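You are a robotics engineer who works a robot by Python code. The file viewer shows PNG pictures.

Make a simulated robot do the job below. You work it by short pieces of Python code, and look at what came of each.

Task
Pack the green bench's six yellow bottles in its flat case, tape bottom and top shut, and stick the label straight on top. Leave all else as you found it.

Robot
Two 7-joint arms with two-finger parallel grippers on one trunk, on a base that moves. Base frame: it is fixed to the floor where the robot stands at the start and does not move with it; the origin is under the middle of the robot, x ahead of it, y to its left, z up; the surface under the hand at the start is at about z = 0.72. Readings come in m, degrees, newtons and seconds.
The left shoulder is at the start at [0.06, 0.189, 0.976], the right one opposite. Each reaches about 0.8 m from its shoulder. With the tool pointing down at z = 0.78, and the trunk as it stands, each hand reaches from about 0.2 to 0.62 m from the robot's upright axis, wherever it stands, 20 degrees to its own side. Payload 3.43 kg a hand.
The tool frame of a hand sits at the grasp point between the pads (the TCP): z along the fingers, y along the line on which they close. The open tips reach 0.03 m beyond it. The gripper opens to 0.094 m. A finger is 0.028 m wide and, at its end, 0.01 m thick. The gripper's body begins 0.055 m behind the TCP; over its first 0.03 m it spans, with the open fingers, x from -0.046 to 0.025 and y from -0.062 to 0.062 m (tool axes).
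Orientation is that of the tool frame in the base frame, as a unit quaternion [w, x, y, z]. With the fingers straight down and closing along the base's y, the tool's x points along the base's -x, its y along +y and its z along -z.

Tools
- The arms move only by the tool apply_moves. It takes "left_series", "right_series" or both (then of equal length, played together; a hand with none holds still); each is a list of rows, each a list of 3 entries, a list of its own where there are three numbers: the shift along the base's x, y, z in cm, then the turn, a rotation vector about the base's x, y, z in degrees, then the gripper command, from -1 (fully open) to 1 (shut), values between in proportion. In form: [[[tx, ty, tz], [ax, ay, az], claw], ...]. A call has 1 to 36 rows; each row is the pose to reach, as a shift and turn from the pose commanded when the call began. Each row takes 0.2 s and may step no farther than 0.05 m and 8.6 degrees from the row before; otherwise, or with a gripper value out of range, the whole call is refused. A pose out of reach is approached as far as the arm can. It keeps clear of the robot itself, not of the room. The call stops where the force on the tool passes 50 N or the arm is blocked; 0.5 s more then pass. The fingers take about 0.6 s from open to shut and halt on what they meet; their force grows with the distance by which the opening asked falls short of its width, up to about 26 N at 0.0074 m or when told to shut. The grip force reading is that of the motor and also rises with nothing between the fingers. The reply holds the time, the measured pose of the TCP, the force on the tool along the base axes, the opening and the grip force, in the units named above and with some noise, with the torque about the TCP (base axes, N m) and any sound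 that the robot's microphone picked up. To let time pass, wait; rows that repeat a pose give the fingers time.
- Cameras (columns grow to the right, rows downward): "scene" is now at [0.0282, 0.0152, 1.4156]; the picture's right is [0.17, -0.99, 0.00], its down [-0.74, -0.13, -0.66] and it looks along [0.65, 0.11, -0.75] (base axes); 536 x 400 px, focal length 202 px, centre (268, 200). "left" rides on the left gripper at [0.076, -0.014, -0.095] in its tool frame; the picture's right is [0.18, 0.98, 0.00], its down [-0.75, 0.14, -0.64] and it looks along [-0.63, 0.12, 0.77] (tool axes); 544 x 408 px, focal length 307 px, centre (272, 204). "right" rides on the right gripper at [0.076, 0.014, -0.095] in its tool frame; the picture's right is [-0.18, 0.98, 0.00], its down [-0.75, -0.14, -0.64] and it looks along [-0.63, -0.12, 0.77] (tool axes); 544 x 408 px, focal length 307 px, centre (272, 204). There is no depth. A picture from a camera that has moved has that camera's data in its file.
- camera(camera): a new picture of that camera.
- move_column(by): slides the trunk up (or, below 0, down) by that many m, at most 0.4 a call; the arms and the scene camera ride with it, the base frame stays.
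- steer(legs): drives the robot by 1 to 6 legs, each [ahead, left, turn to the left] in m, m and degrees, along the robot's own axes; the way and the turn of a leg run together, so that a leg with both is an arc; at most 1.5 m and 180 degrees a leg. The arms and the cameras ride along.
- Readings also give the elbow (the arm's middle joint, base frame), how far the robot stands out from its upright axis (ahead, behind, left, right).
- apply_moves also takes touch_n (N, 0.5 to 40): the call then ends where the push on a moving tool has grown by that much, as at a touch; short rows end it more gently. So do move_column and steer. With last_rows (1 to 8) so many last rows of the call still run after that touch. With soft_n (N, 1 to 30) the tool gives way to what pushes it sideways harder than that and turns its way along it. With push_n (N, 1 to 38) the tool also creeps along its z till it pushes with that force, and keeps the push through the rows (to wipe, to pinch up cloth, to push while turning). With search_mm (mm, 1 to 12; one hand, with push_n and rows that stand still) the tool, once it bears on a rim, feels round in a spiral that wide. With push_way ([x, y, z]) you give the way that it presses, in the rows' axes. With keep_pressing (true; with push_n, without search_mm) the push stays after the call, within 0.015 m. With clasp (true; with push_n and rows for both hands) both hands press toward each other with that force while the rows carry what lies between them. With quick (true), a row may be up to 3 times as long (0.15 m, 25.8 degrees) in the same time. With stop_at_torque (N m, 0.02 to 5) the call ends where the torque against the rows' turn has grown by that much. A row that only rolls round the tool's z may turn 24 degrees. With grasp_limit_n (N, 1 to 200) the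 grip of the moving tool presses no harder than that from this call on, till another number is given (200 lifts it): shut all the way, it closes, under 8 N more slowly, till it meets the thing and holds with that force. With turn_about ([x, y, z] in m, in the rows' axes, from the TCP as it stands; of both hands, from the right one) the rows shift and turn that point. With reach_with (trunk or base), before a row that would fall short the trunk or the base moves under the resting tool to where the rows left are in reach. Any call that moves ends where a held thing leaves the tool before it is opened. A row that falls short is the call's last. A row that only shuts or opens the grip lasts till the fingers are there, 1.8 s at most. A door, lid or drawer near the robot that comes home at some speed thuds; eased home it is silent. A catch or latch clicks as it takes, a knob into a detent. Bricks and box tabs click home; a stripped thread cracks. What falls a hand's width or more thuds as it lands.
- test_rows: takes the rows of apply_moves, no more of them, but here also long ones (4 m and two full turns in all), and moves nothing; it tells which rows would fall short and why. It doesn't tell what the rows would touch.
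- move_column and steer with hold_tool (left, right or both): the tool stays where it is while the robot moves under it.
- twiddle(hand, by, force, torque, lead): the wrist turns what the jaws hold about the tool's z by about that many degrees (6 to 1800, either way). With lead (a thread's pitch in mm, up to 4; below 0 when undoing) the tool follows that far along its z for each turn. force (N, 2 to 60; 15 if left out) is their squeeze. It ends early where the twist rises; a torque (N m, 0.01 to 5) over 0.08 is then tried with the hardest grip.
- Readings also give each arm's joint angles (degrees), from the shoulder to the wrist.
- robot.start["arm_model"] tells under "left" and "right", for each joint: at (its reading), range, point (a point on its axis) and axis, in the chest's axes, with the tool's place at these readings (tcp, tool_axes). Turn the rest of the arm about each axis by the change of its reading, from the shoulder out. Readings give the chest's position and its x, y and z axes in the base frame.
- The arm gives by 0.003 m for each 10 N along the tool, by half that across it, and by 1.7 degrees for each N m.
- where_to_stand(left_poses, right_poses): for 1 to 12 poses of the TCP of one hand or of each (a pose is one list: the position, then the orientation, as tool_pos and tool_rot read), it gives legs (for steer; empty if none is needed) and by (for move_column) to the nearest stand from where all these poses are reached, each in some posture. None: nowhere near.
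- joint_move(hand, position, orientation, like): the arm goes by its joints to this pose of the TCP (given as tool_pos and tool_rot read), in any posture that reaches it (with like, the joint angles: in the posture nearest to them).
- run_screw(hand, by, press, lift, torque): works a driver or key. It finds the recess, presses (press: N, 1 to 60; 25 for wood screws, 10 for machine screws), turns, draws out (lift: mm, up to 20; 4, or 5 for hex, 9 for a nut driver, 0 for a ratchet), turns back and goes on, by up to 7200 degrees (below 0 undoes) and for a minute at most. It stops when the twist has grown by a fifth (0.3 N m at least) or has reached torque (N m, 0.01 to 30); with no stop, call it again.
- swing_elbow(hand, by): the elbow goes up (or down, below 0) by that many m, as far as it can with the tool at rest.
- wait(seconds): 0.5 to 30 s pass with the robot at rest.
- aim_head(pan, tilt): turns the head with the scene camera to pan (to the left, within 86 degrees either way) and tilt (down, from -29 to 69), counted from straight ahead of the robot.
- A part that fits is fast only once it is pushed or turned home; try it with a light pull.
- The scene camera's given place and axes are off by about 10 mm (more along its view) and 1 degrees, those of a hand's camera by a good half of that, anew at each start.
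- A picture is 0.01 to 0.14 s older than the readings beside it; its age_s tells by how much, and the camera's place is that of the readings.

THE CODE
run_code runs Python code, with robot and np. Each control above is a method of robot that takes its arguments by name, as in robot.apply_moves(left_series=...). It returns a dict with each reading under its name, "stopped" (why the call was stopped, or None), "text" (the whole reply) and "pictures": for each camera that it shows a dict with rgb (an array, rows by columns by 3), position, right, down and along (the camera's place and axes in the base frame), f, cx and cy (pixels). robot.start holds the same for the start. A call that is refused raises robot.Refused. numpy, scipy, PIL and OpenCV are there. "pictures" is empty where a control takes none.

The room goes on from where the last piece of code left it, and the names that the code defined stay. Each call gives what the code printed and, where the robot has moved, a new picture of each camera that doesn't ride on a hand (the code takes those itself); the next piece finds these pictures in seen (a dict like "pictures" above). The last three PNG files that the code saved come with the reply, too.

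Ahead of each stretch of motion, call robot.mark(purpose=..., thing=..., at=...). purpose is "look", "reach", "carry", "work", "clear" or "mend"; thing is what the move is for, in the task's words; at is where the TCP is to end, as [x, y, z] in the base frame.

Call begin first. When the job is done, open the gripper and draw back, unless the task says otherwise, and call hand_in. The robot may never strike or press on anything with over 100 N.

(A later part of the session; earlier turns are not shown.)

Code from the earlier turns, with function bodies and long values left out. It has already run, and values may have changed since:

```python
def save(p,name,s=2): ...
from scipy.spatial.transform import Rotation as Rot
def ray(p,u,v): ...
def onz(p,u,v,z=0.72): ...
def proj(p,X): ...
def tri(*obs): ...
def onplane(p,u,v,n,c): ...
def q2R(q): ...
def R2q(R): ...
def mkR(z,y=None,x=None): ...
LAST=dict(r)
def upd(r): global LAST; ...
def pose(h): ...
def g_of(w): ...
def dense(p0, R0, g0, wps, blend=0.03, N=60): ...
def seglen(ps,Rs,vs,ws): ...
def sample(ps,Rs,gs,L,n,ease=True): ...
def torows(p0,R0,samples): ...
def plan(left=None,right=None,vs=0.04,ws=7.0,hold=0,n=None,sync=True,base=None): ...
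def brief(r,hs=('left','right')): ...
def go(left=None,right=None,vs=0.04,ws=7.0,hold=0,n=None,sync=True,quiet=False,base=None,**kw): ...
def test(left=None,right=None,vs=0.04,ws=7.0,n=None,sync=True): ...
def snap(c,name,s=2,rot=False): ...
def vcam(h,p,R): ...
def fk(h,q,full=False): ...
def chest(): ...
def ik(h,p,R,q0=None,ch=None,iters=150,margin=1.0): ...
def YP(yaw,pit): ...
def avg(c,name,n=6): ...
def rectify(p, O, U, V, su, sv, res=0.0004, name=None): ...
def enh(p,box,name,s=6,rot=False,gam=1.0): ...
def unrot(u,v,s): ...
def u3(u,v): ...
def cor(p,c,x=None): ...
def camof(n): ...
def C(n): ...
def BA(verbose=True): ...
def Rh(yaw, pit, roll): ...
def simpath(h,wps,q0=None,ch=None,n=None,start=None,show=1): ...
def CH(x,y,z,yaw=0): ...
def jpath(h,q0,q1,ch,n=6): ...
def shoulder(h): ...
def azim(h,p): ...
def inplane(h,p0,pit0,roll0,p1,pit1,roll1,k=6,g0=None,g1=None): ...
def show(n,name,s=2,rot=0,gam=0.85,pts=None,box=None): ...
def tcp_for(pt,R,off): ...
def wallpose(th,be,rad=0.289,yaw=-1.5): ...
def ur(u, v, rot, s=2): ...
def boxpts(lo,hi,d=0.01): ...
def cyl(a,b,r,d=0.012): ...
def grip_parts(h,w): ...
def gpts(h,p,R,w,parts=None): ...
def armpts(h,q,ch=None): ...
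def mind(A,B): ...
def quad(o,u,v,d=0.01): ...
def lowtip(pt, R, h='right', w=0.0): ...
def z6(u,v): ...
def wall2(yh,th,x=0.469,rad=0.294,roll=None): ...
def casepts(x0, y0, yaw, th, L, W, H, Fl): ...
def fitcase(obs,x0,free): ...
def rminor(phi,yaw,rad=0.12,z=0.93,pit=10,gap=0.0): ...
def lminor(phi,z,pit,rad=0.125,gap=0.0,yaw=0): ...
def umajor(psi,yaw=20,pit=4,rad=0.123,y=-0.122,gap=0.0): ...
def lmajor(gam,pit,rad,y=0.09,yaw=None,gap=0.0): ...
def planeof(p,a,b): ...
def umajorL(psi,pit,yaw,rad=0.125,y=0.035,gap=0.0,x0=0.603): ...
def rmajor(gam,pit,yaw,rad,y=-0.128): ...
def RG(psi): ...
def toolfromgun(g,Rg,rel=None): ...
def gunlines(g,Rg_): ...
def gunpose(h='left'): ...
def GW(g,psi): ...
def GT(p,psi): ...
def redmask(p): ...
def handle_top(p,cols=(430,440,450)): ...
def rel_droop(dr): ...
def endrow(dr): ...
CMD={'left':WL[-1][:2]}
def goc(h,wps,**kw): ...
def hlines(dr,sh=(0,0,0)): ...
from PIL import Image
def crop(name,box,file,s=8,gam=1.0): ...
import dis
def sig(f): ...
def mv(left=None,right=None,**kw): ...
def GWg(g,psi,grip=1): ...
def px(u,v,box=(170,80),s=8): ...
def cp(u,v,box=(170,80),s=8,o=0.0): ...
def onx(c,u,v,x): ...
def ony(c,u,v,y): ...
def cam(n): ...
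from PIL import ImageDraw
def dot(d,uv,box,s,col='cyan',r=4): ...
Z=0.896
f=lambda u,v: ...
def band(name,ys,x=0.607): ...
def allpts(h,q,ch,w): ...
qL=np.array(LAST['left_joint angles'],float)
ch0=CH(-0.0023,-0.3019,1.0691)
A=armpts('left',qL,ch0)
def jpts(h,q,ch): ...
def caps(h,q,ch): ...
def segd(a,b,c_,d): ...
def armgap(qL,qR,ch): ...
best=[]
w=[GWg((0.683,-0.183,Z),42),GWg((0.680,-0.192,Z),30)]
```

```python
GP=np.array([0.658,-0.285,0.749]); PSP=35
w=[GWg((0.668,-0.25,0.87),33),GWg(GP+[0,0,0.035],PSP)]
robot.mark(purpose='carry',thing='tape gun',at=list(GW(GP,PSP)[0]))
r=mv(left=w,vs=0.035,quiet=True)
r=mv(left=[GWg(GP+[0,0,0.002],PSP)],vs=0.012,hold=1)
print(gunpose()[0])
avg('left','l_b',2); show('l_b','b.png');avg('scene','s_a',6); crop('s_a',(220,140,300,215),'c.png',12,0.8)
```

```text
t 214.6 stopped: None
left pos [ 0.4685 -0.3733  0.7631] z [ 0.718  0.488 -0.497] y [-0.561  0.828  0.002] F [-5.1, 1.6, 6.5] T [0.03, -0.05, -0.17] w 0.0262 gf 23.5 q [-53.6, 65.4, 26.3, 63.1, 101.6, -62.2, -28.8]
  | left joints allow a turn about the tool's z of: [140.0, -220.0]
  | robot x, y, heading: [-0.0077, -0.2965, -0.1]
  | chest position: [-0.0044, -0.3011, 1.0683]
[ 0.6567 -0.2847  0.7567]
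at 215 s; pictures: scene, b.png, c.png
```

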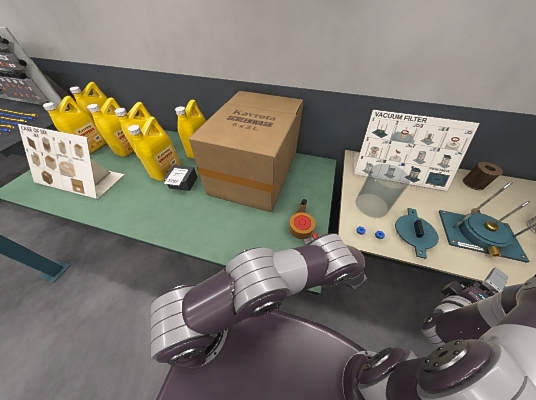

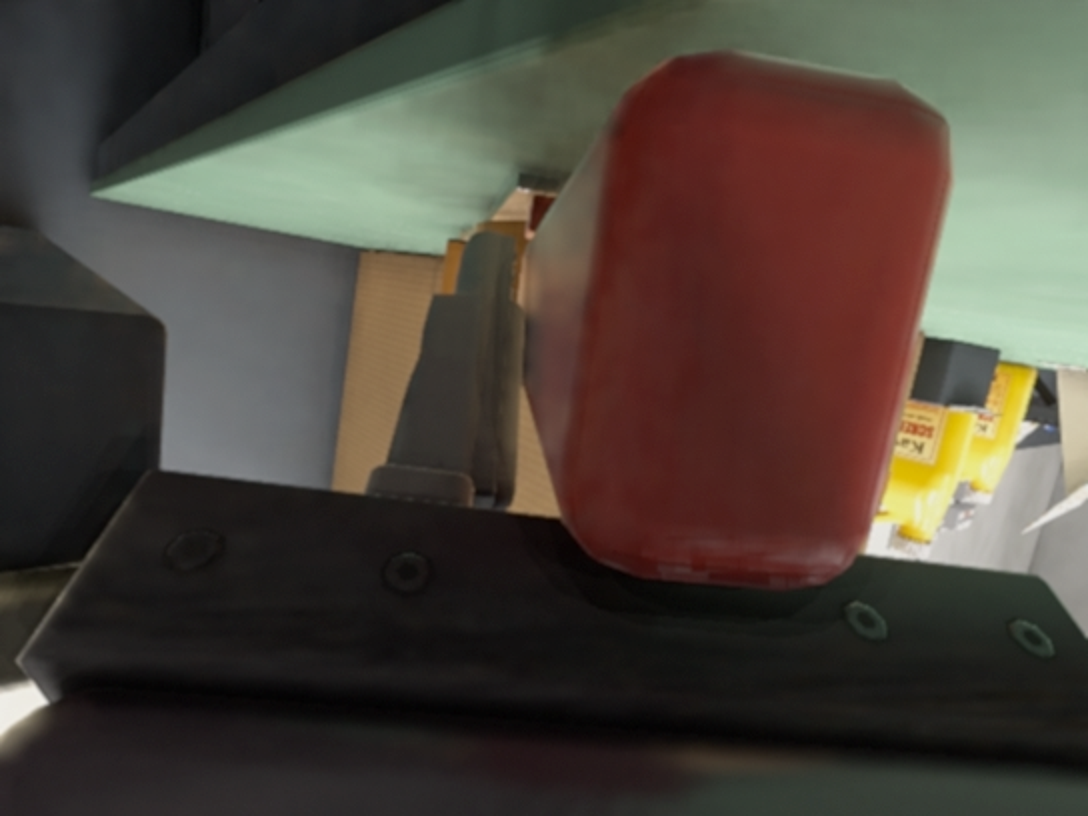

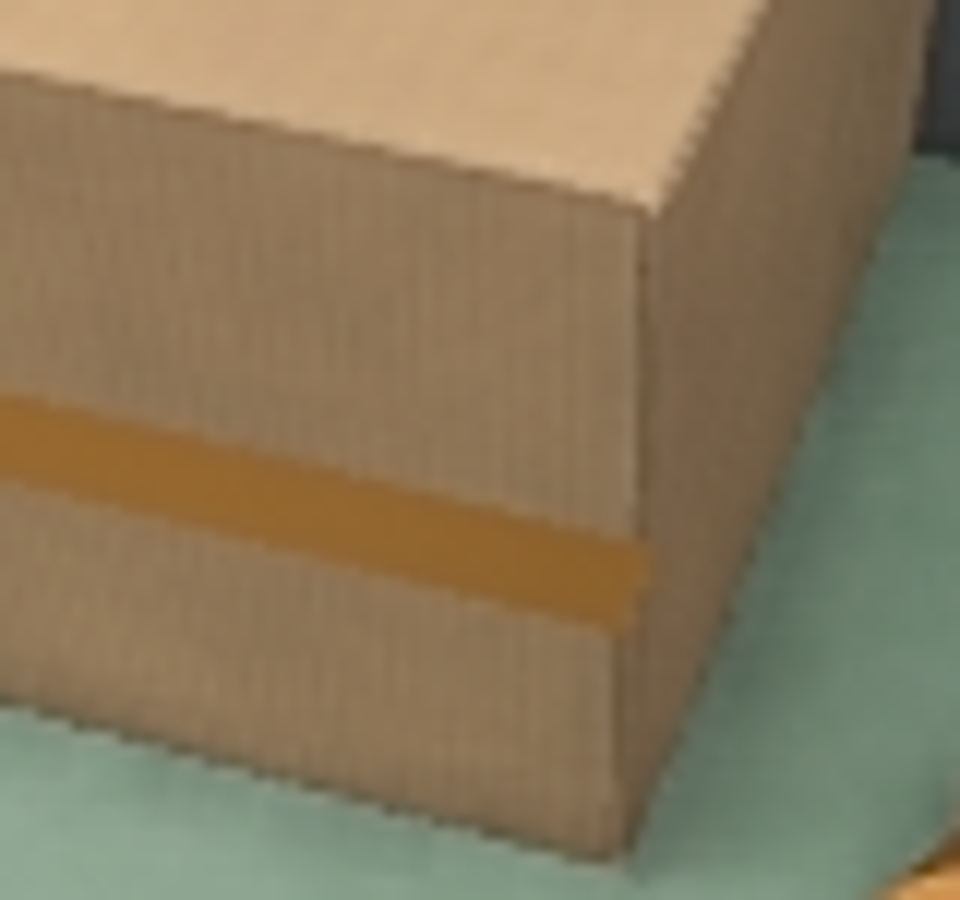

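```python
c=cam('s_a')
f=lambda u,v:(220+u/12,140+v/12)
nr=onz(c,*f(622,862),0.7203); fr=onz(c,*f(915,155),0.7203); tr=onz(c,*f(650,212),1.052)
print(nr,fr,tr, np.degrees(np.arctan2(fr[1]-nr[1],fr[0]-nr[0])))
crop('s_a',(180,80,320,220),'a.png',7,0.8)
```

```text
[ 0.5964 -0.1384  0.7203] [ 1.0876 -0.1656  0.7203] [ 0.5867 -0.1443  1.052 ] -3.171193814625141
at 215 s; pictures: a.png
```

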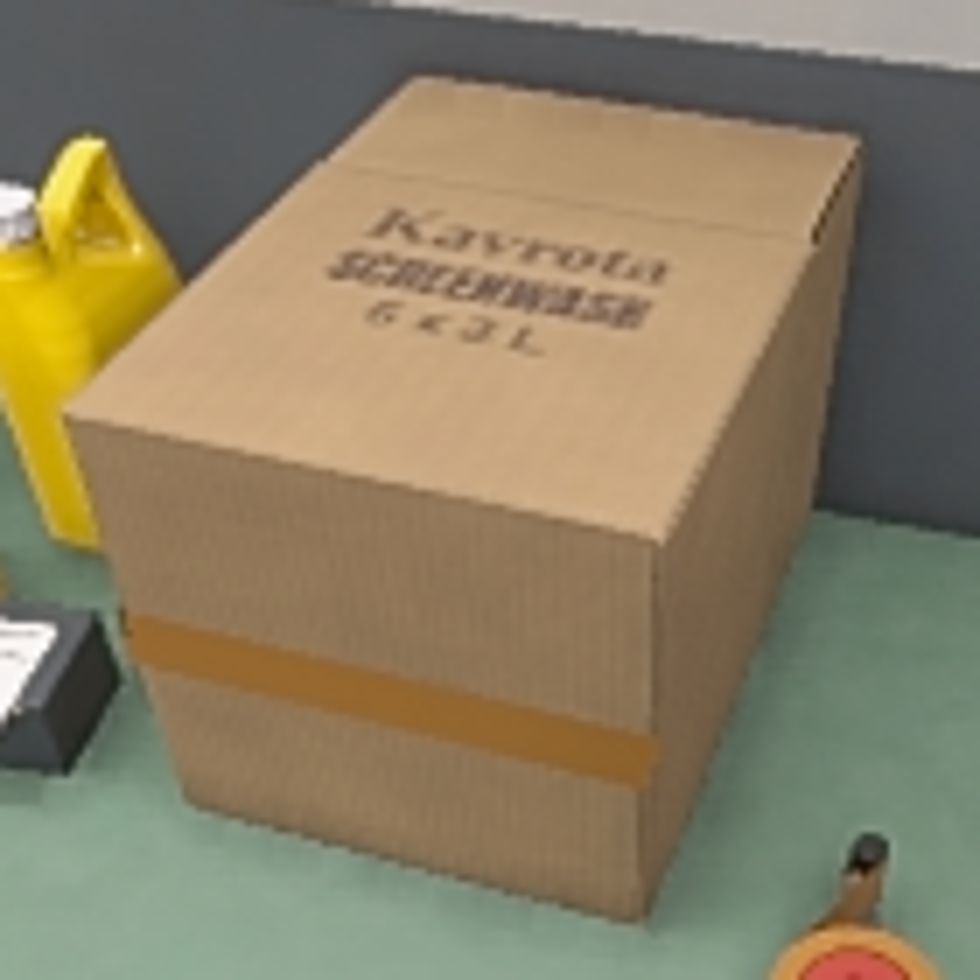

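```python
pL,RL_=pose('left'); CMD.pop('left',None)
g6=g_of(0.06)
robot.mark(purpose='clear',thing='tape gun',at=[0.47,-0.08,0.89])
r=mv(left=[(pL+[0,0,0.0005],RL_,g6)],n=1,quiet=True)
wl=[(pL+[-0.005,-0.004,0.06],RL_,g6),(np.array([0.46,-0.28,0.88]),Rh(20,28,0),-1),(np.array([0.47,-0.03,0.89]),Rh(-15,25,0),-1)]
wr=[(np.array([0.38,-0.74,0.93]),Rh(30,28,-90),-1)]
test(left=wl,right=wr)
r=mv(left=wl,right=wr)
avg('scene','s_b',6); show('s_b','a.png'); avg('right','r_b',4); show('r_b','b.png',rot=-90,gam=0.6)
```

```text
11 rows: every row is in reach
t 219.8 stopped: None
left pos [ 0.4709 -0.0278  0.8867] z [ 0.871 -0.228 -0.436] y [ 0.253  0.967 -0.001] F [-0.8, -0.7, 1.5] T [0.02, -0.01, 0.02] w 0.0937 gf 0.0 q [28.4, 17.7, 51.9, 104.7, -45.3, -60.1, 4.5]
right pos [ 0.3799 -0.7397  0.9288] z [ 0.763  0.444 -0.471] y [-0.406 -0.238 -0.882] F [-0.4, 0.7, -0.4] T [0.02, 0.01, -0.05] w 0.0939 gf 0.0 q [64.2, 25.1, 38.9, 88.7, -107.2, -67.2, -60.4]
  | left joints allow a turn about the tool's z of: [190.0, -170.0]
  | right joints allow a turn about the tool's z of: [230.0, -120.0]
  | robot x, y, heading: [-0.0076, -0.2965, -0.1]
  | chest position: [-0.0036, -0.3017, 1.0689]
at 220 s; pictures: scene, a.png, b.png
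```

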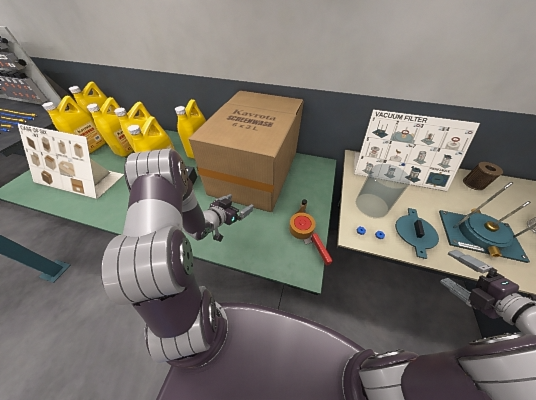

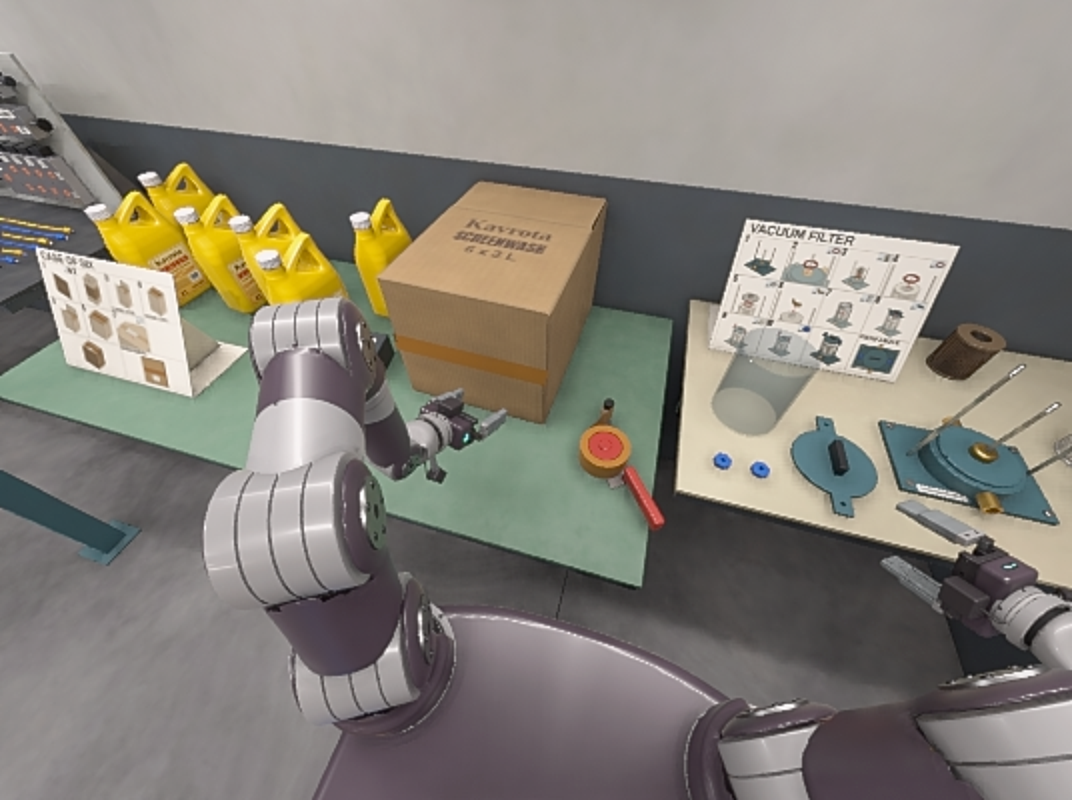

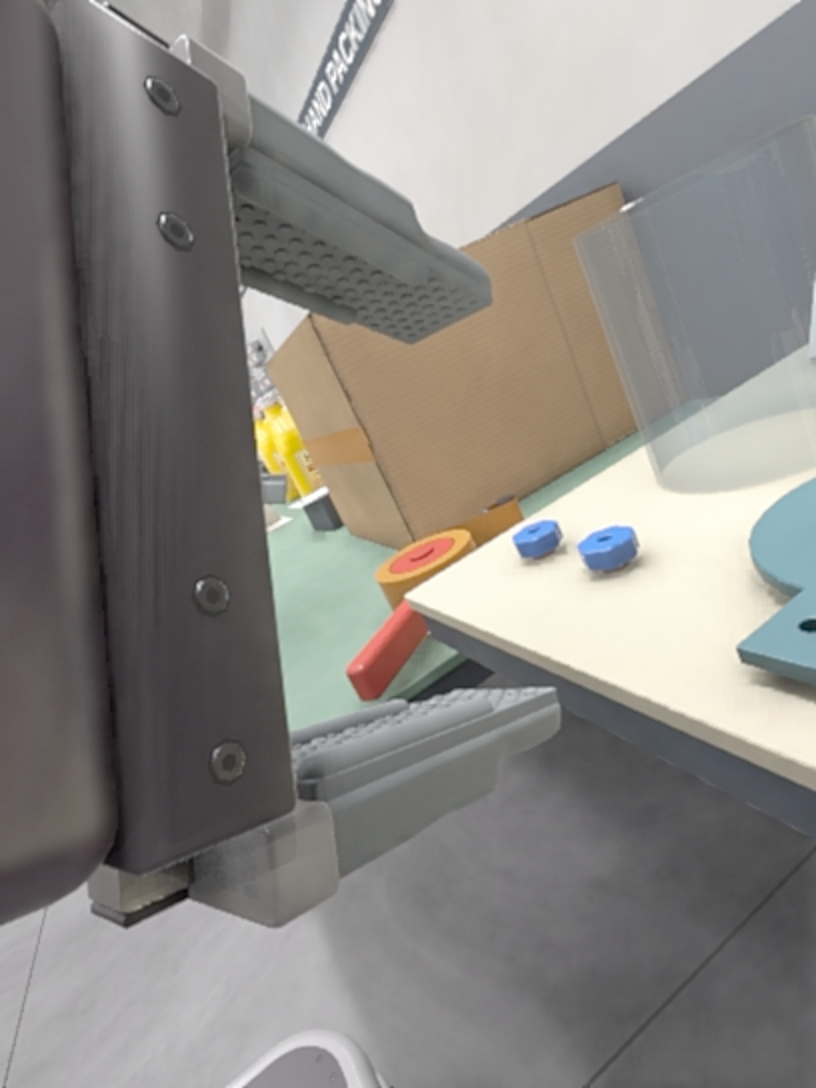

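```python
c=cam('s_b'); cr=cam('r_b')
def urr(u,v): # picture turned by -90 (clockwise), scale 2
    return (v/2, 408-u/2)
print(ur(405,597,-90),urr(405,597))
print('table corner',tri((c,675/2,490/2),(cr,*urr(405,597))))
for z in (0.15,0.2,0.25,0.3): print(z,onz(cr,*urr(320,1032),z),onz(cr,*urr(230,1085),z),onz(cr,*urr(385,1085),z))
print('roll',tri((c,604/2,444/2),(cr,*urr(422,552))))
print('roller',tri((c,609/2,403/2),(cr,*urr(505,499))))
print('hend',onz(c,657/2,522/2,0.764))
print(cr['position'])
```

```text
(298.5, 205.5) (298.5, 205.5)
table corner (array([ 0.4577, -0.4357,  0.7961]), [array([ 0.1, -0.3]), array([0.7, 0.4])])
0.15 [ 0.1609 -0.0451  0.15  ] [ 0.02   -0.0111  0.15  ] [ 0.2163 -0.1808  0.15  ]
0.2 [ 0.1717 -0.0958  0.2   ] [ 0.0395 -0.064   0.2   ] [ 0.2236 -0.2231  0.2   ]
0.25 [ 0.1824 -0.1466  0.25  ] [ 0.059  -0.1169  0.25  ] [ 0.2309 -0.2654  0.25  ]
0.3 [ 0.1931 -0.1974  0.3   ] [ 0.0785 -0.1698  0.3   ] [ 0.2381 -0.3077  0.3   ]
roll (array([ 0.5405, -0.287 ,  0.7737]), [array([ 0. , -0.1]), array([0.2, 0.1])])
roller (array([ 0.6585, -0.279 ,  0.7734]), [array([ 0.1, -0.1]), array([0.2, 0.1])])
hend [ 0.3979 -0.4137  0.764 ]
[ 0.3333 -0.8609  0.9534]
at 220 s; pictures: none, as the robot has not moved
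```

```python
robot.mark(purpose='reach',thing='tape gun',at=[0.467,-0.358,0.759])
r=robot.steer(legs=[[0,0.30,0]]); upd(r); CMD.clear(); brief(r)
RBL=Rh(-30,25,0)
pBL=tcp_for(np.array([0.665,0.222,0.888]),RBL,np.array([0,-0.057,0.03])); print(pBL)
RGp=Rh(27,34,0); pGp=np.array([0.4675,-0.358,0.759])
wl=[(pBL+[-0.06,0.02,0.0],RBL,-1),(pBL,RBL,-1)]
wr=[(np.array([0.40,-0.40,0.90]),Rh(28,32,-30),g6),(pGp+[-0.025,-0.008,0.075],RGp,g6)]
test(left=wl,right=wr)
simpath('right',wr,show=3)
```

```text
t 221.9 stopped: None
left pos [0.4725 0.2663 0.8885] z [ 0.87  -0.233 -0.435] y [ 0.258  0.966 -0.002] F [0.9, 0.2, 1.0] T [-0.01, 0.0, -0.03] w 0.0937 gf 0.0 q [28.4, 17.8, 51.8, 104.6, -45.5, -60.2, 4.8]
right pos [ 0.3766 -0.4442  0.9283] z [ 0.764  0.444 -0.468] y [-0.406 -0.234 -0.884] F [0.2, 0.9, 0.8] T [0.01, -0.05, -0.01] w 0.0939 gf 0.1 q [64.3, 25.1, 38.9, 88.8, -107.2, -67.2, -60.4]
  | robot x, y, heading: [-0.0021, 0.0043, 0.0]
  | chest position: [-0.0053, -0.0027, 1.0691]
[0.67   0.285  0.9007]
14 rows: every row is in reach
0 [ 0.378 -0.439  0.927] [  64.   25.   39.   90. -106.  -66.  -55.] err 0.000 0.0 dq 5
3 [ 0.386 -0.425  0.917] [  61.   25.   38.   94. -102.  -63.  -38.] err 0.000 0.0 dq 6
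6 [ 0.394 -0.411  0.907] [ 59.  26.  36.  97. -99. -60. -22.] err 0.000 0.0 dq 6
9 [ 0.406 -0.395  0.89 ] [ 55.  28.  35.  99. -94. -57.  -5.] err 0.000 0.0 dq 5
12 [ 0.433 -0.373  0.848] [ 49.  35.  35.  97. -84. -54.   8.] err 0.000 0.0 dq 5
13 [ 0.442 -0.366  0.834] [ 47.  38.  35.  96. -81. -54.  13.] err 0.000 0.0 dq 5
at 222 s; pictures: scene
```

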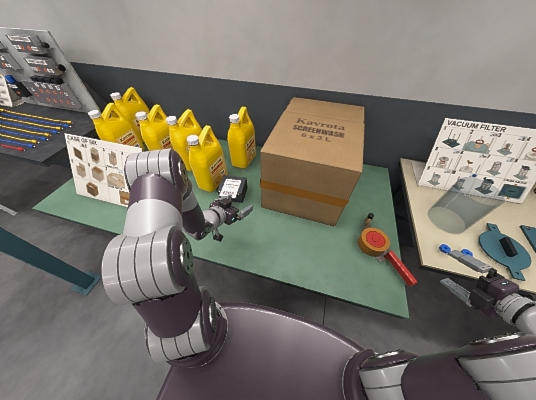

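```python
r=mv(left=wl,right=wr)
avg('right','r_b',3); show('r_b','b.png',rot=180); avg('left','l_b',3); show('l_b','c.png',rot=180); avg('scene','s_b',4); crop('s_b',(330,170,450,300),'a.png',8,0.8)
```

```text
t 225.2 stopped: None
left pos [0.6704 0.2867 0.8986] z [ 0.785 -0.451 -0.425] y [0.499 0.867 0.001] F [-0.2, -0.2, 0.2] T [0.03, 0.02, 0.02] w 0.0937 gf 0.1 q [23.0, 53.2, 22.0, 64.4, -78.7, -47.5, 44.3]
right pos [ 0.4421 -0.3647  0.8346] z [ 0.737  0.374 -0.562] y [-0.454  0.891 -0.003] F [-0.8, 0.4, -0.2] T [-0.02, 0.01, 0.01] w 0.0599 gf 0.1 q [46.8, 37.3, 35.1, 96.7, -81.2, -53.5, 12.8]
  | left joints allow a turn about the tool's z of: [240.0, -130.0]
  | right joints allow a turn about the tool's z of: [160.0, -210.0]
  | robot x, y, heading: [-0.0021, 0.0042, 0.0]
  | chest position: [-0.0022, -0.0012, 1.0687]
at 225 s; pictures: scene, b.png, c.png, a.png
```

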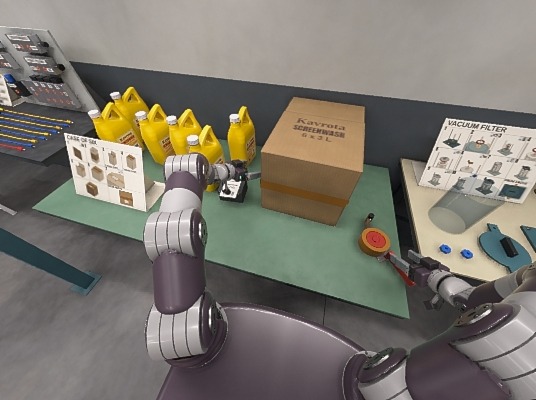

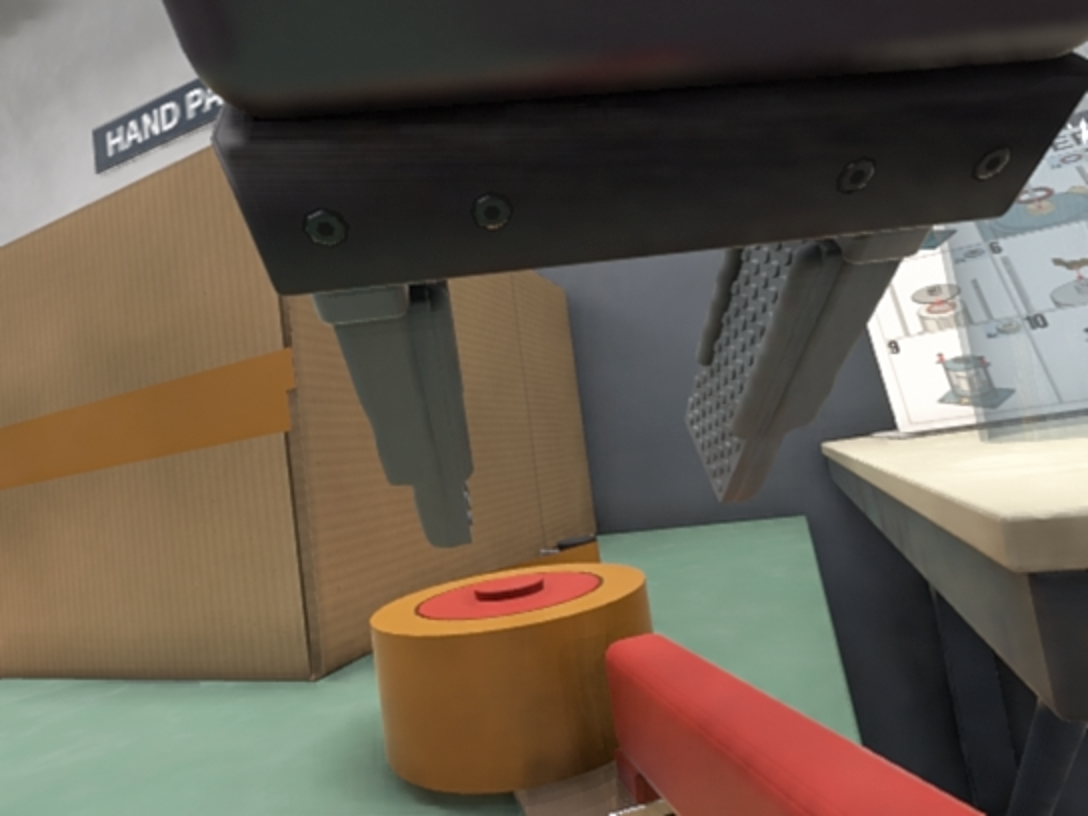

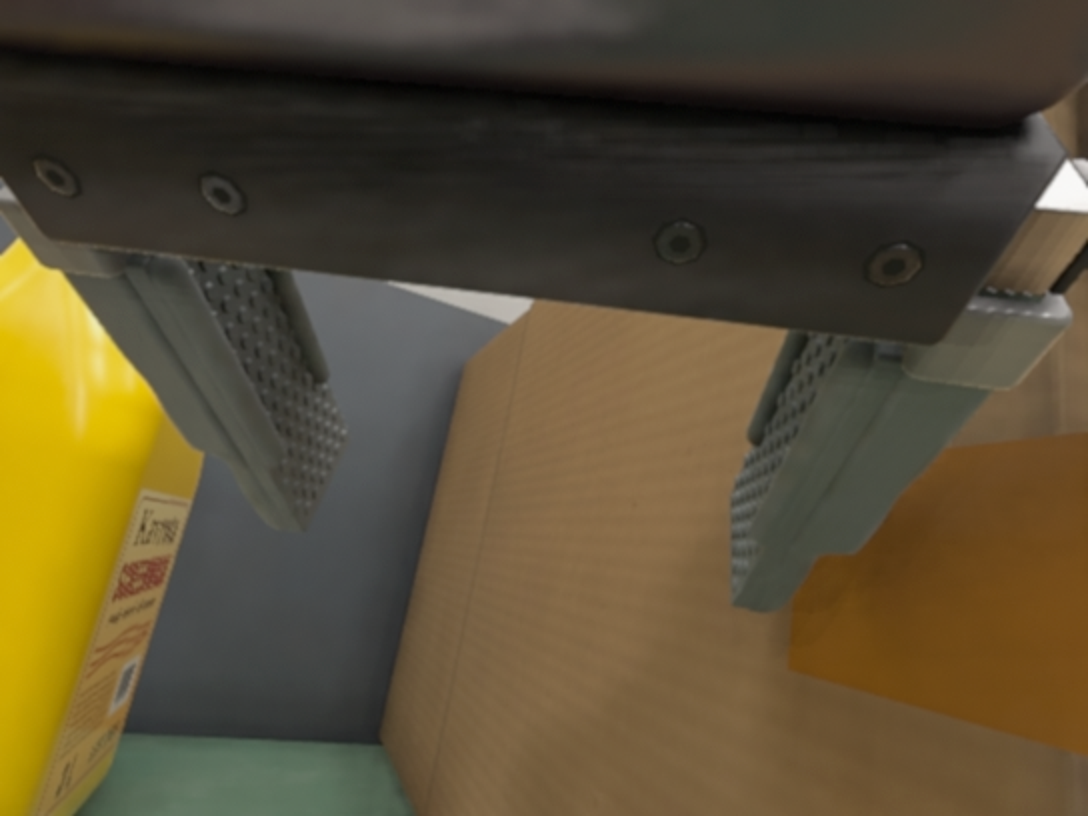

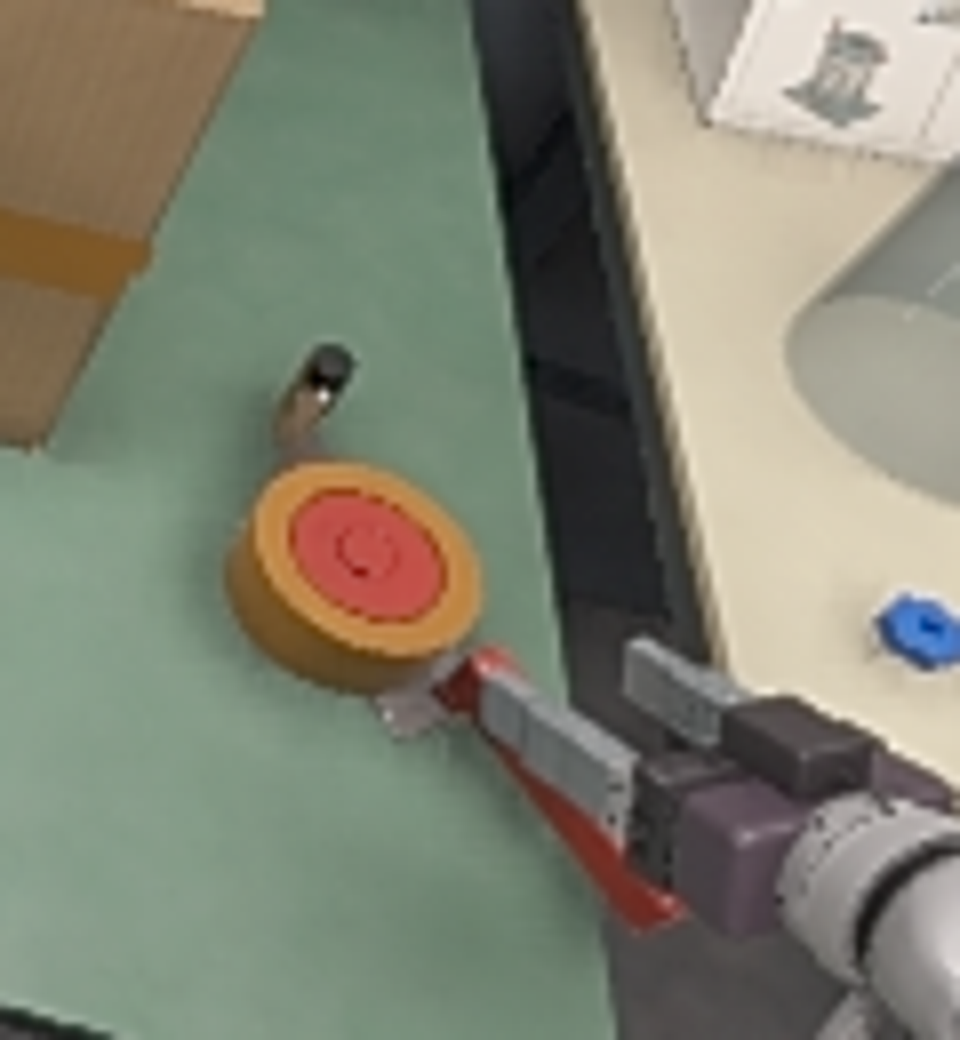

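```python
cr2=cam('r_b'); c=cam('s_b')
print('roll',tri((c,330+368/8,170+555/8),(cr2,*ur(510,595,180)))[0],'roller',tri((c,330+330/8,170+365/8),(cr2,*ur(577,541,180)))[0])
print('hfront',onz(cr2,*ur(635,640,180),0.764),'hnear',onz(cr2,*ur(900,812,180),0.764))
print('table corner',tri((cr,*urr(405,597)),(cr2,*ur(1003,520,180))))
cl=cam('l_b'); print('tail end',ony(cl,*ur(790,667,180),0.208),ony(cl,*ur(945,448,180),0.21), onz(cl,*ur(381,742,180),0.7203))
A=gpts('right',pGp,RGp,0.05); T=np.array([0.458,-0.436,0.796])
Tb=boxpts([0.458,-0.52,0.74],[0.56,-0.436,0.796],0.005); print(mind(A,Tb))
```

```text
roll [ 0.5363 -0.2913  0.7748] roller [ 0.6553 -0.2795  0.7758]
hfront [ 0.5098 -0.3458  0.764 ] hnear [ 0.4221 -0.4064  0.764 ]
table corner (array([ 0.4586, -0.437 ,  0.7985]), [array([-0.8,  0.3]), array([-1.9, -3.1])])
tail end [0.6701 0.208  0.8631] [0.6333 0.21   0.9109] [1.0961 0.1897 0.7203]
0.009224349738870182
at 225 s; pictures: none, as the robot has not moved
```

```python
RGp=Rh(29,34,0); pGp=np.array([0.466,-0.362,0.759])
pBL2=pBL+[0,-0.031,0]
robot.mark(purpose='reach',thing='tape gun',at=list(pGp))
r=mv(left=[(pBL2,RBL,-1)],right=[(pGp+[-0.008,-0.001,0.03],RGp,g_of(0.055))],vs=0.015,quiet=True)
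r=mv(right=[(pGp,RGp,g_of(0.055))],vs=0.012,touch_n=4)
avg('right','r_b',2); show('r_b','b.png')
```

```text
t 228.4 stopped: None
right pos [ 0.4663 -0.3598  0.76  ] z [ 0.722  0.4   -0.565] y [-0.487  0.874 -0.003] F [-1.1, -0.4, -0.4] T [-0.03, 0.01, 0.03] w 0.0553 gf 0.0 q [43.9, 52.6, 34.7, 83.6, -79.3, -53.6, 10.6]
  | right joints allow a turn about the tool's z of: [160.0, -210.0]
  | robot x, y, heading: [-0.0021, 0.0042, 0.0]
  | chest position: [-0.0022, -0.0012, 1.0687]
at 228 s; pictures: scene, b.png
```

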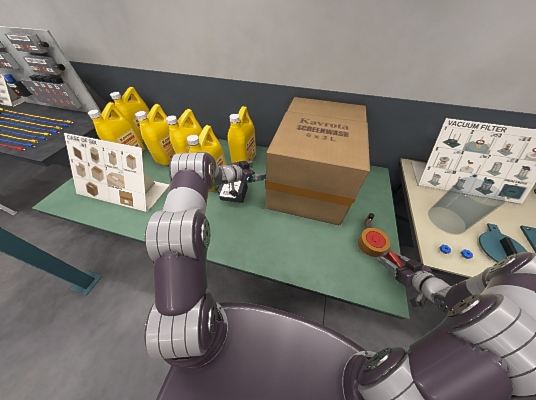

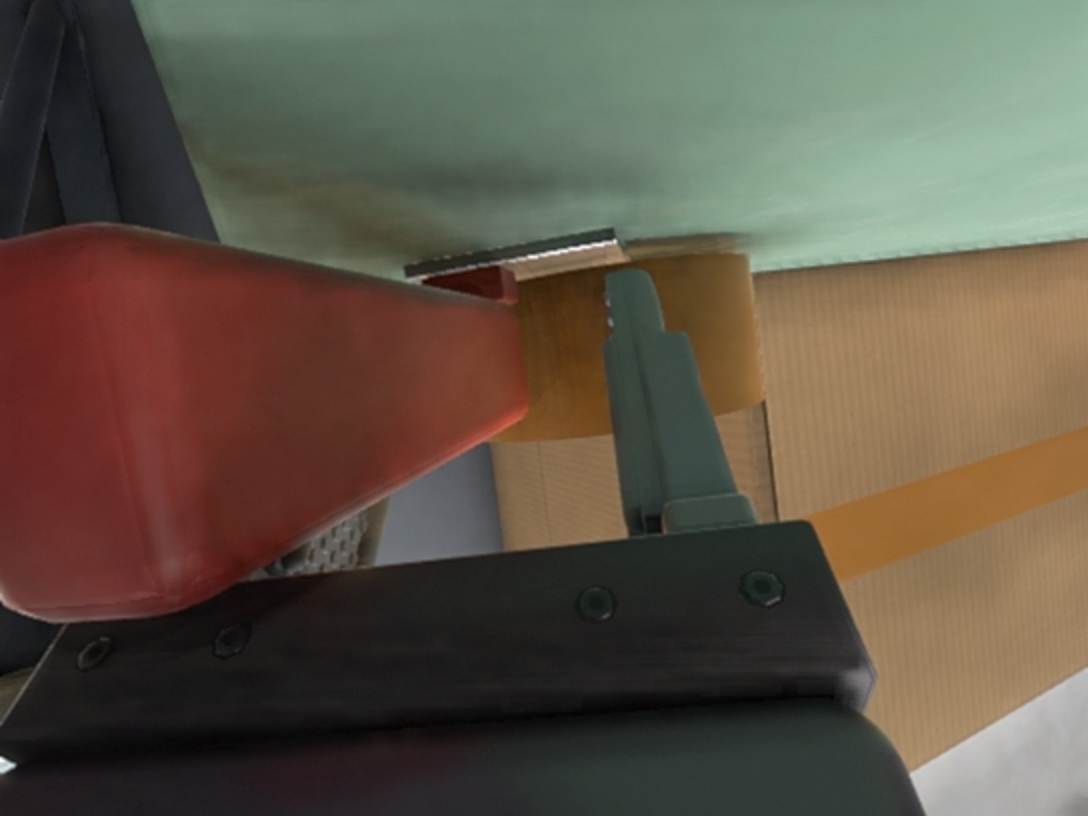

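```python
r=mv(right=[(pGp,RGp,1)],n=1,hold=3)
# gun in the right hand: same place on the handle, tool 34 degrees steep
GRelR=(np.array([-0.205,0.0341,0.011]),Rh(0,34,0))
def GR(g,psi,grip=1):
    Rg=Rot.from_euler('z',psi,degrees=True); return (np.array(g)+Rg.apply(GRelR[0]),Rg*GRelR[1],grip)
def gunR():
    p,R=pose('right'); Rg=R*GRelR[1].inv(); return p-Rg.apply(GRelR[0]),Rg
w=[(pGp+[-0.004,0.01,0.06],RGp,1),GR((0.585,-0.21,0.885),20),GR((0.575,-0.105,0.895),12)]
robot.mark(purpose='carry',thing='tape gun',at=list(w[-1][0]))
r=mv(right=w,vs=0.035)
print(gunR()[0])
avg('right','r_b',3); show('r_b','b.png'); avg('scene','s_b',8); crop('s_b',(300,170,400,270),'a.png',10,0.8)
```

```text
t 230.1 stopped: None
right pos [ 0.4665 -0.36    0.76  ] z [ 0.718  0.405 -0.566] y [-0.489  0.872  0.003] F [1.2, 0.5, 0.9] T [0.09, -0.25, 0.1] w 0.026 gf 26.2 q [43.9, 52.8, 34.4, 83.5, -79.8, -53.5, 11.2]
  | right joints allow a turn about the tool's z of: [160.0, -210.0]
  | robot x, y, heading: [-0.0021, 0.0042, 0.0]
  | chest position: [-0.0022, -0.0011, 1.0687]
t 232.6 stopped: None
right pos [ 0.3661 -0.1128  0.9063] z [ 0.805  0.175 -0.566] y [-0.212  0.977  0.001] F [0.5, 0.2, -4.0] T [-0.15, 0.34, -0.03] w 0.0261 gf 26.1 q [-15.8, -0.3, 53.0, 133.7, 3.2, -62.0, 0.5]
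  | right joints allow a turn about the tool's z of: [170.0, -170.0]
  | robot x, y, heading: [-0.0022, 0.0042, -0.1]
  | chest position: [-0.0039, -0.0004, 1.0689]
[ 0.5736 -0.1027  0.8935]
at 233 s; pictures: scene, b.png, a.png
```

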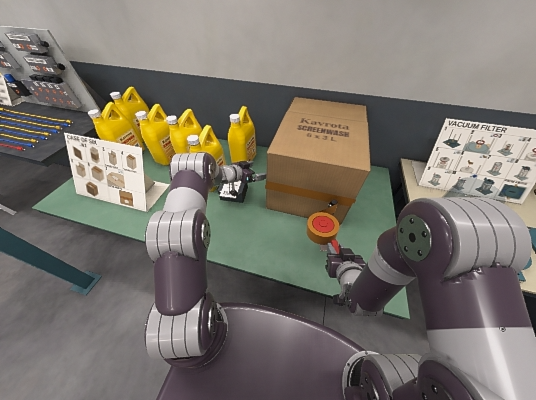

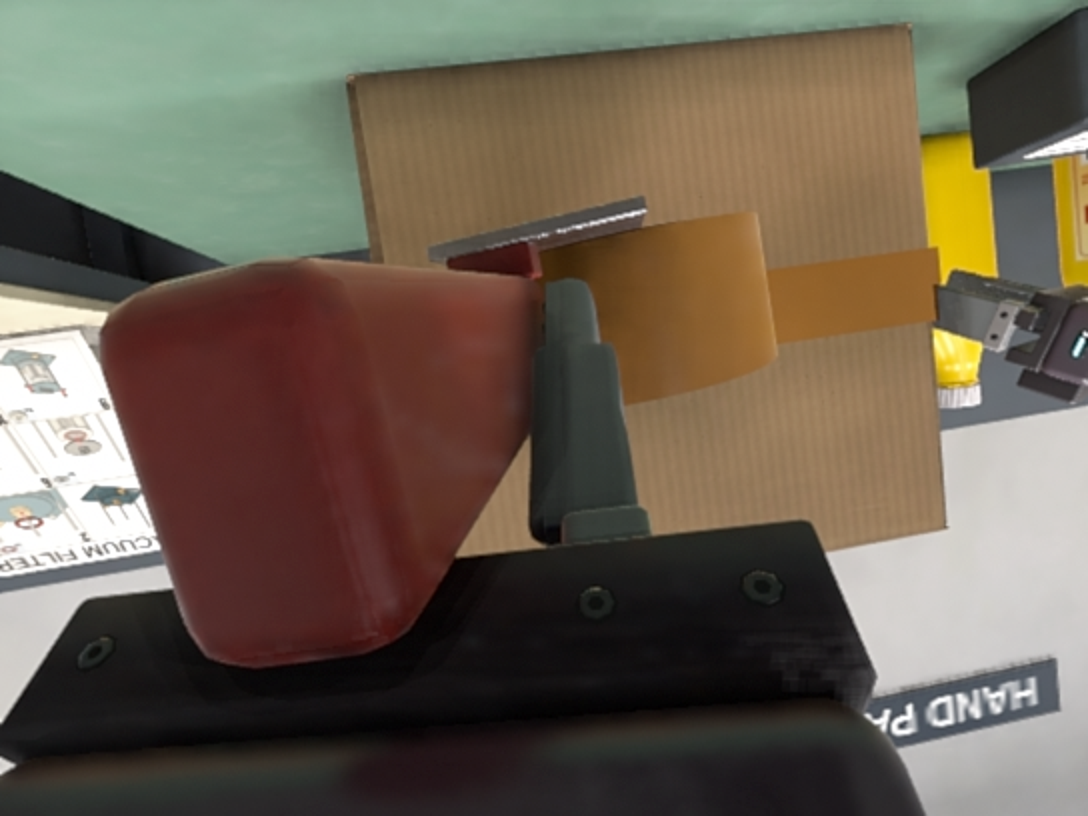

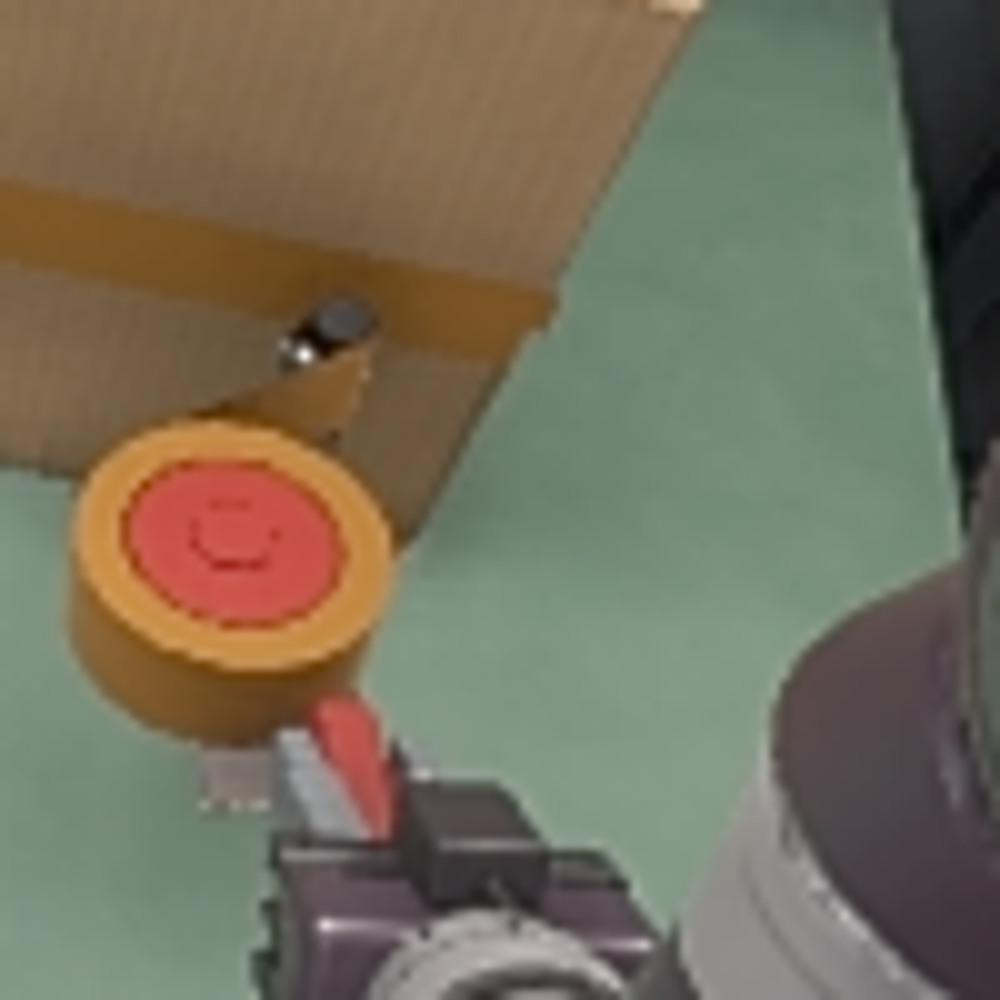

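```python
cr=cam('r_b'); c=cam('s_b'); g,Rg_=gunR()
print('case BR',onz(cr,348/2,78/2,0.7203),'flap BR',onz(cr,356/2,76/2,0.7203),'BL',onz(cr,911/2,25/2,0.7203))
print('tape left',onx(cr,937/2,247/2,0.604),onx(cr,942/2,318/2,0.604))
print('scene tape right end',onx(c,300+555/10,170+297/10,0.602),onx(c,300+500/10,170+362/10,0.602))
def overlay_gun(name,g,Rg_,box,s,file):
    crop(name,box,file,s,0.8); I=Image.open(file); d=ImageDraw.Draw(I); c=cam(name)
    for zz in (-0.024,0.024):
        for a in np.radians(np.arange(0,360,10)):
            dot(d,proj(c,g+Rg_.apply([-0.106+0.054*np.cos(a),0.06+0.054*np.sin(a),zz])),box,s,'blue',2)
    for a in np.radians(np.arange(0,360,30)): dot(d,proj(c,g+Rg_.apply([0.012*np.cos(a),0.012*np.sin(a),0.026])),box,s,'cyan',2)
    I.save(file)
overlay_gun('r_b',g,Rg_,(200,80,420,220),5,'a.png'); overlay_gun('s_b',g,Rg_,(300,190,360,250),16,'b.png')
```

```text
case BR [ 0.6171 -0.1625  0.7203] flap BR [ 0.6157 -0.1577  0.7203] BL [0.6223 0.1974 0.7203]
tape left [0.604  0.1866 0.8655] [0.604  0.1856 0.9109]
scene tape right end [ 0.602  -0.1681  0.9087] [ 0.602  -0.1606  0.8661]
at 233 s; pictures: a.png, b.png
```

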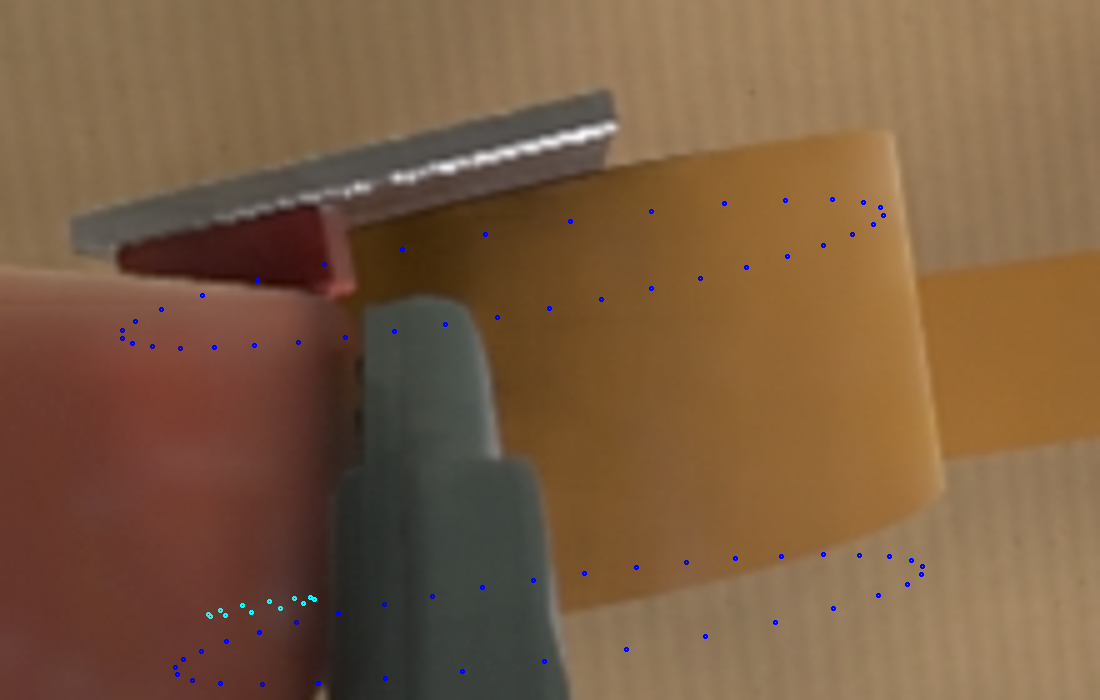

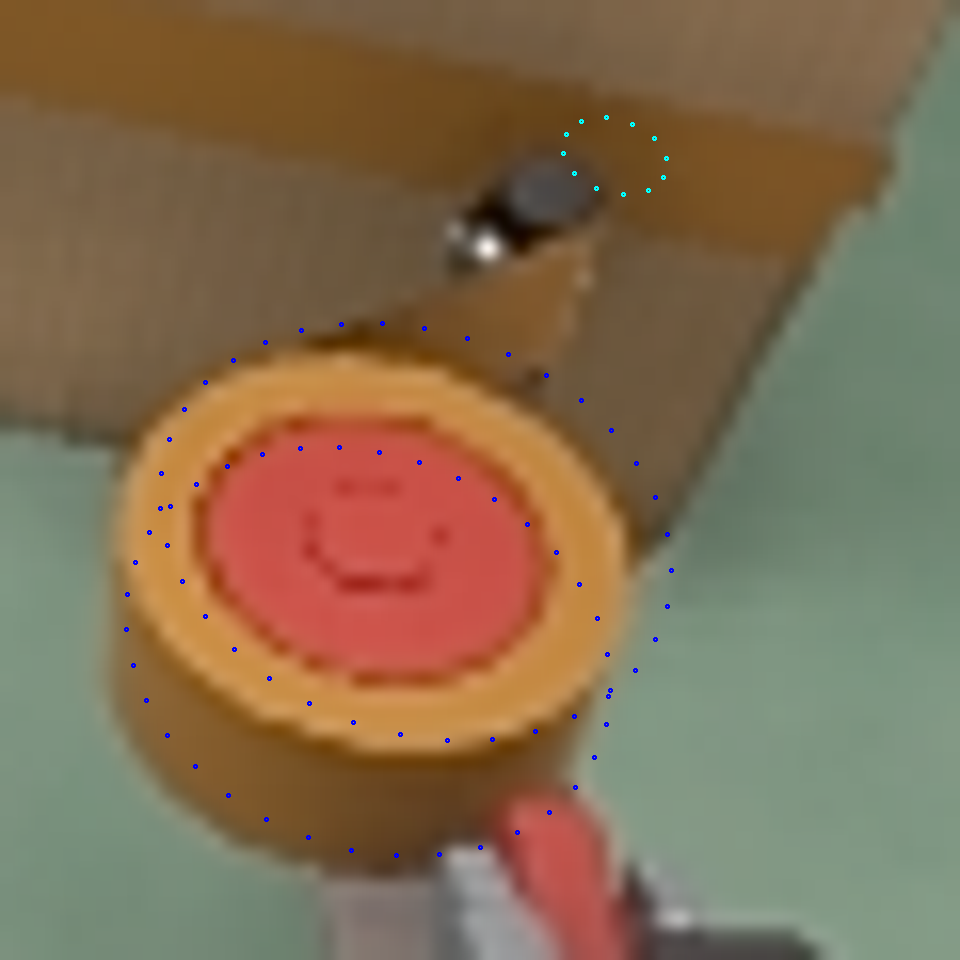

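```python
D_=Rot.from_euler('y',5.4,degrees=True)*Rot.from_euler('z',1.5,degrees=True)
GRelR=(GRelR[0], D_.inv()*GRelR[1])
g,Rg_=gunR(); print(g,Rg_.as_euler('zyx',degrees=True))
overlay_gun('r_b',g,Rg_,(200,80,420,220),5,'a.png'); overlay_gun('s_b',g,Rg_,(300,190,360,250),16,'b.png')
Z=0.891
robot.mark(purpose='work',thing='tape round the right edge',at=list(GR((0.60,-0.10,Z),13)[0]))
r=mv(right=[GR((0.582,-0.10,Z),13)],quiet=True)
r=mv(right=[GR((0.615,-0.10,Z),13)],vs=0.01,touch_n=6)
print(gunR()[0])
```

```text
[ 0.5712 -0.0977  0.8742] [13.7863  5.7707 -1.1984]
t 234.6 stopped: stopped in row 3 (right hand): the force on the tool changed by as much as was asked; the commanded pose now lies on the row's line, as far along as the tool got
right pos [ 0.3853 -0.112   0.902 ] z [ 0.857  0.177 -0.483] y [-0.204  0.979 -0.003] F [-0.9, 1.3, -4.5] T [-0.19, 0.38, 0.01] w 0.0261 gf 26.5 q [-15.2, 3.3, 57.8, 127.6, 3.2, -69.9, 0.5]
  | right joints allow a turn about the tool's z of: [170.0, -170.0]
  | robot x, y, heading: [-0.002, 0.0042, 0.0]
  | chest position: [-0.0038, -0.0005, 1.0689]
  | heard: rip
  | stopped in row 3 (right hand): the force on the tool changed by as much as was asked; the commanded pose now lies on the row's line, as far along as the tool got
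[ 0.5926 -0.0982  0.89  ]
at 235 s; pictures: scene, a.png, b.png
```

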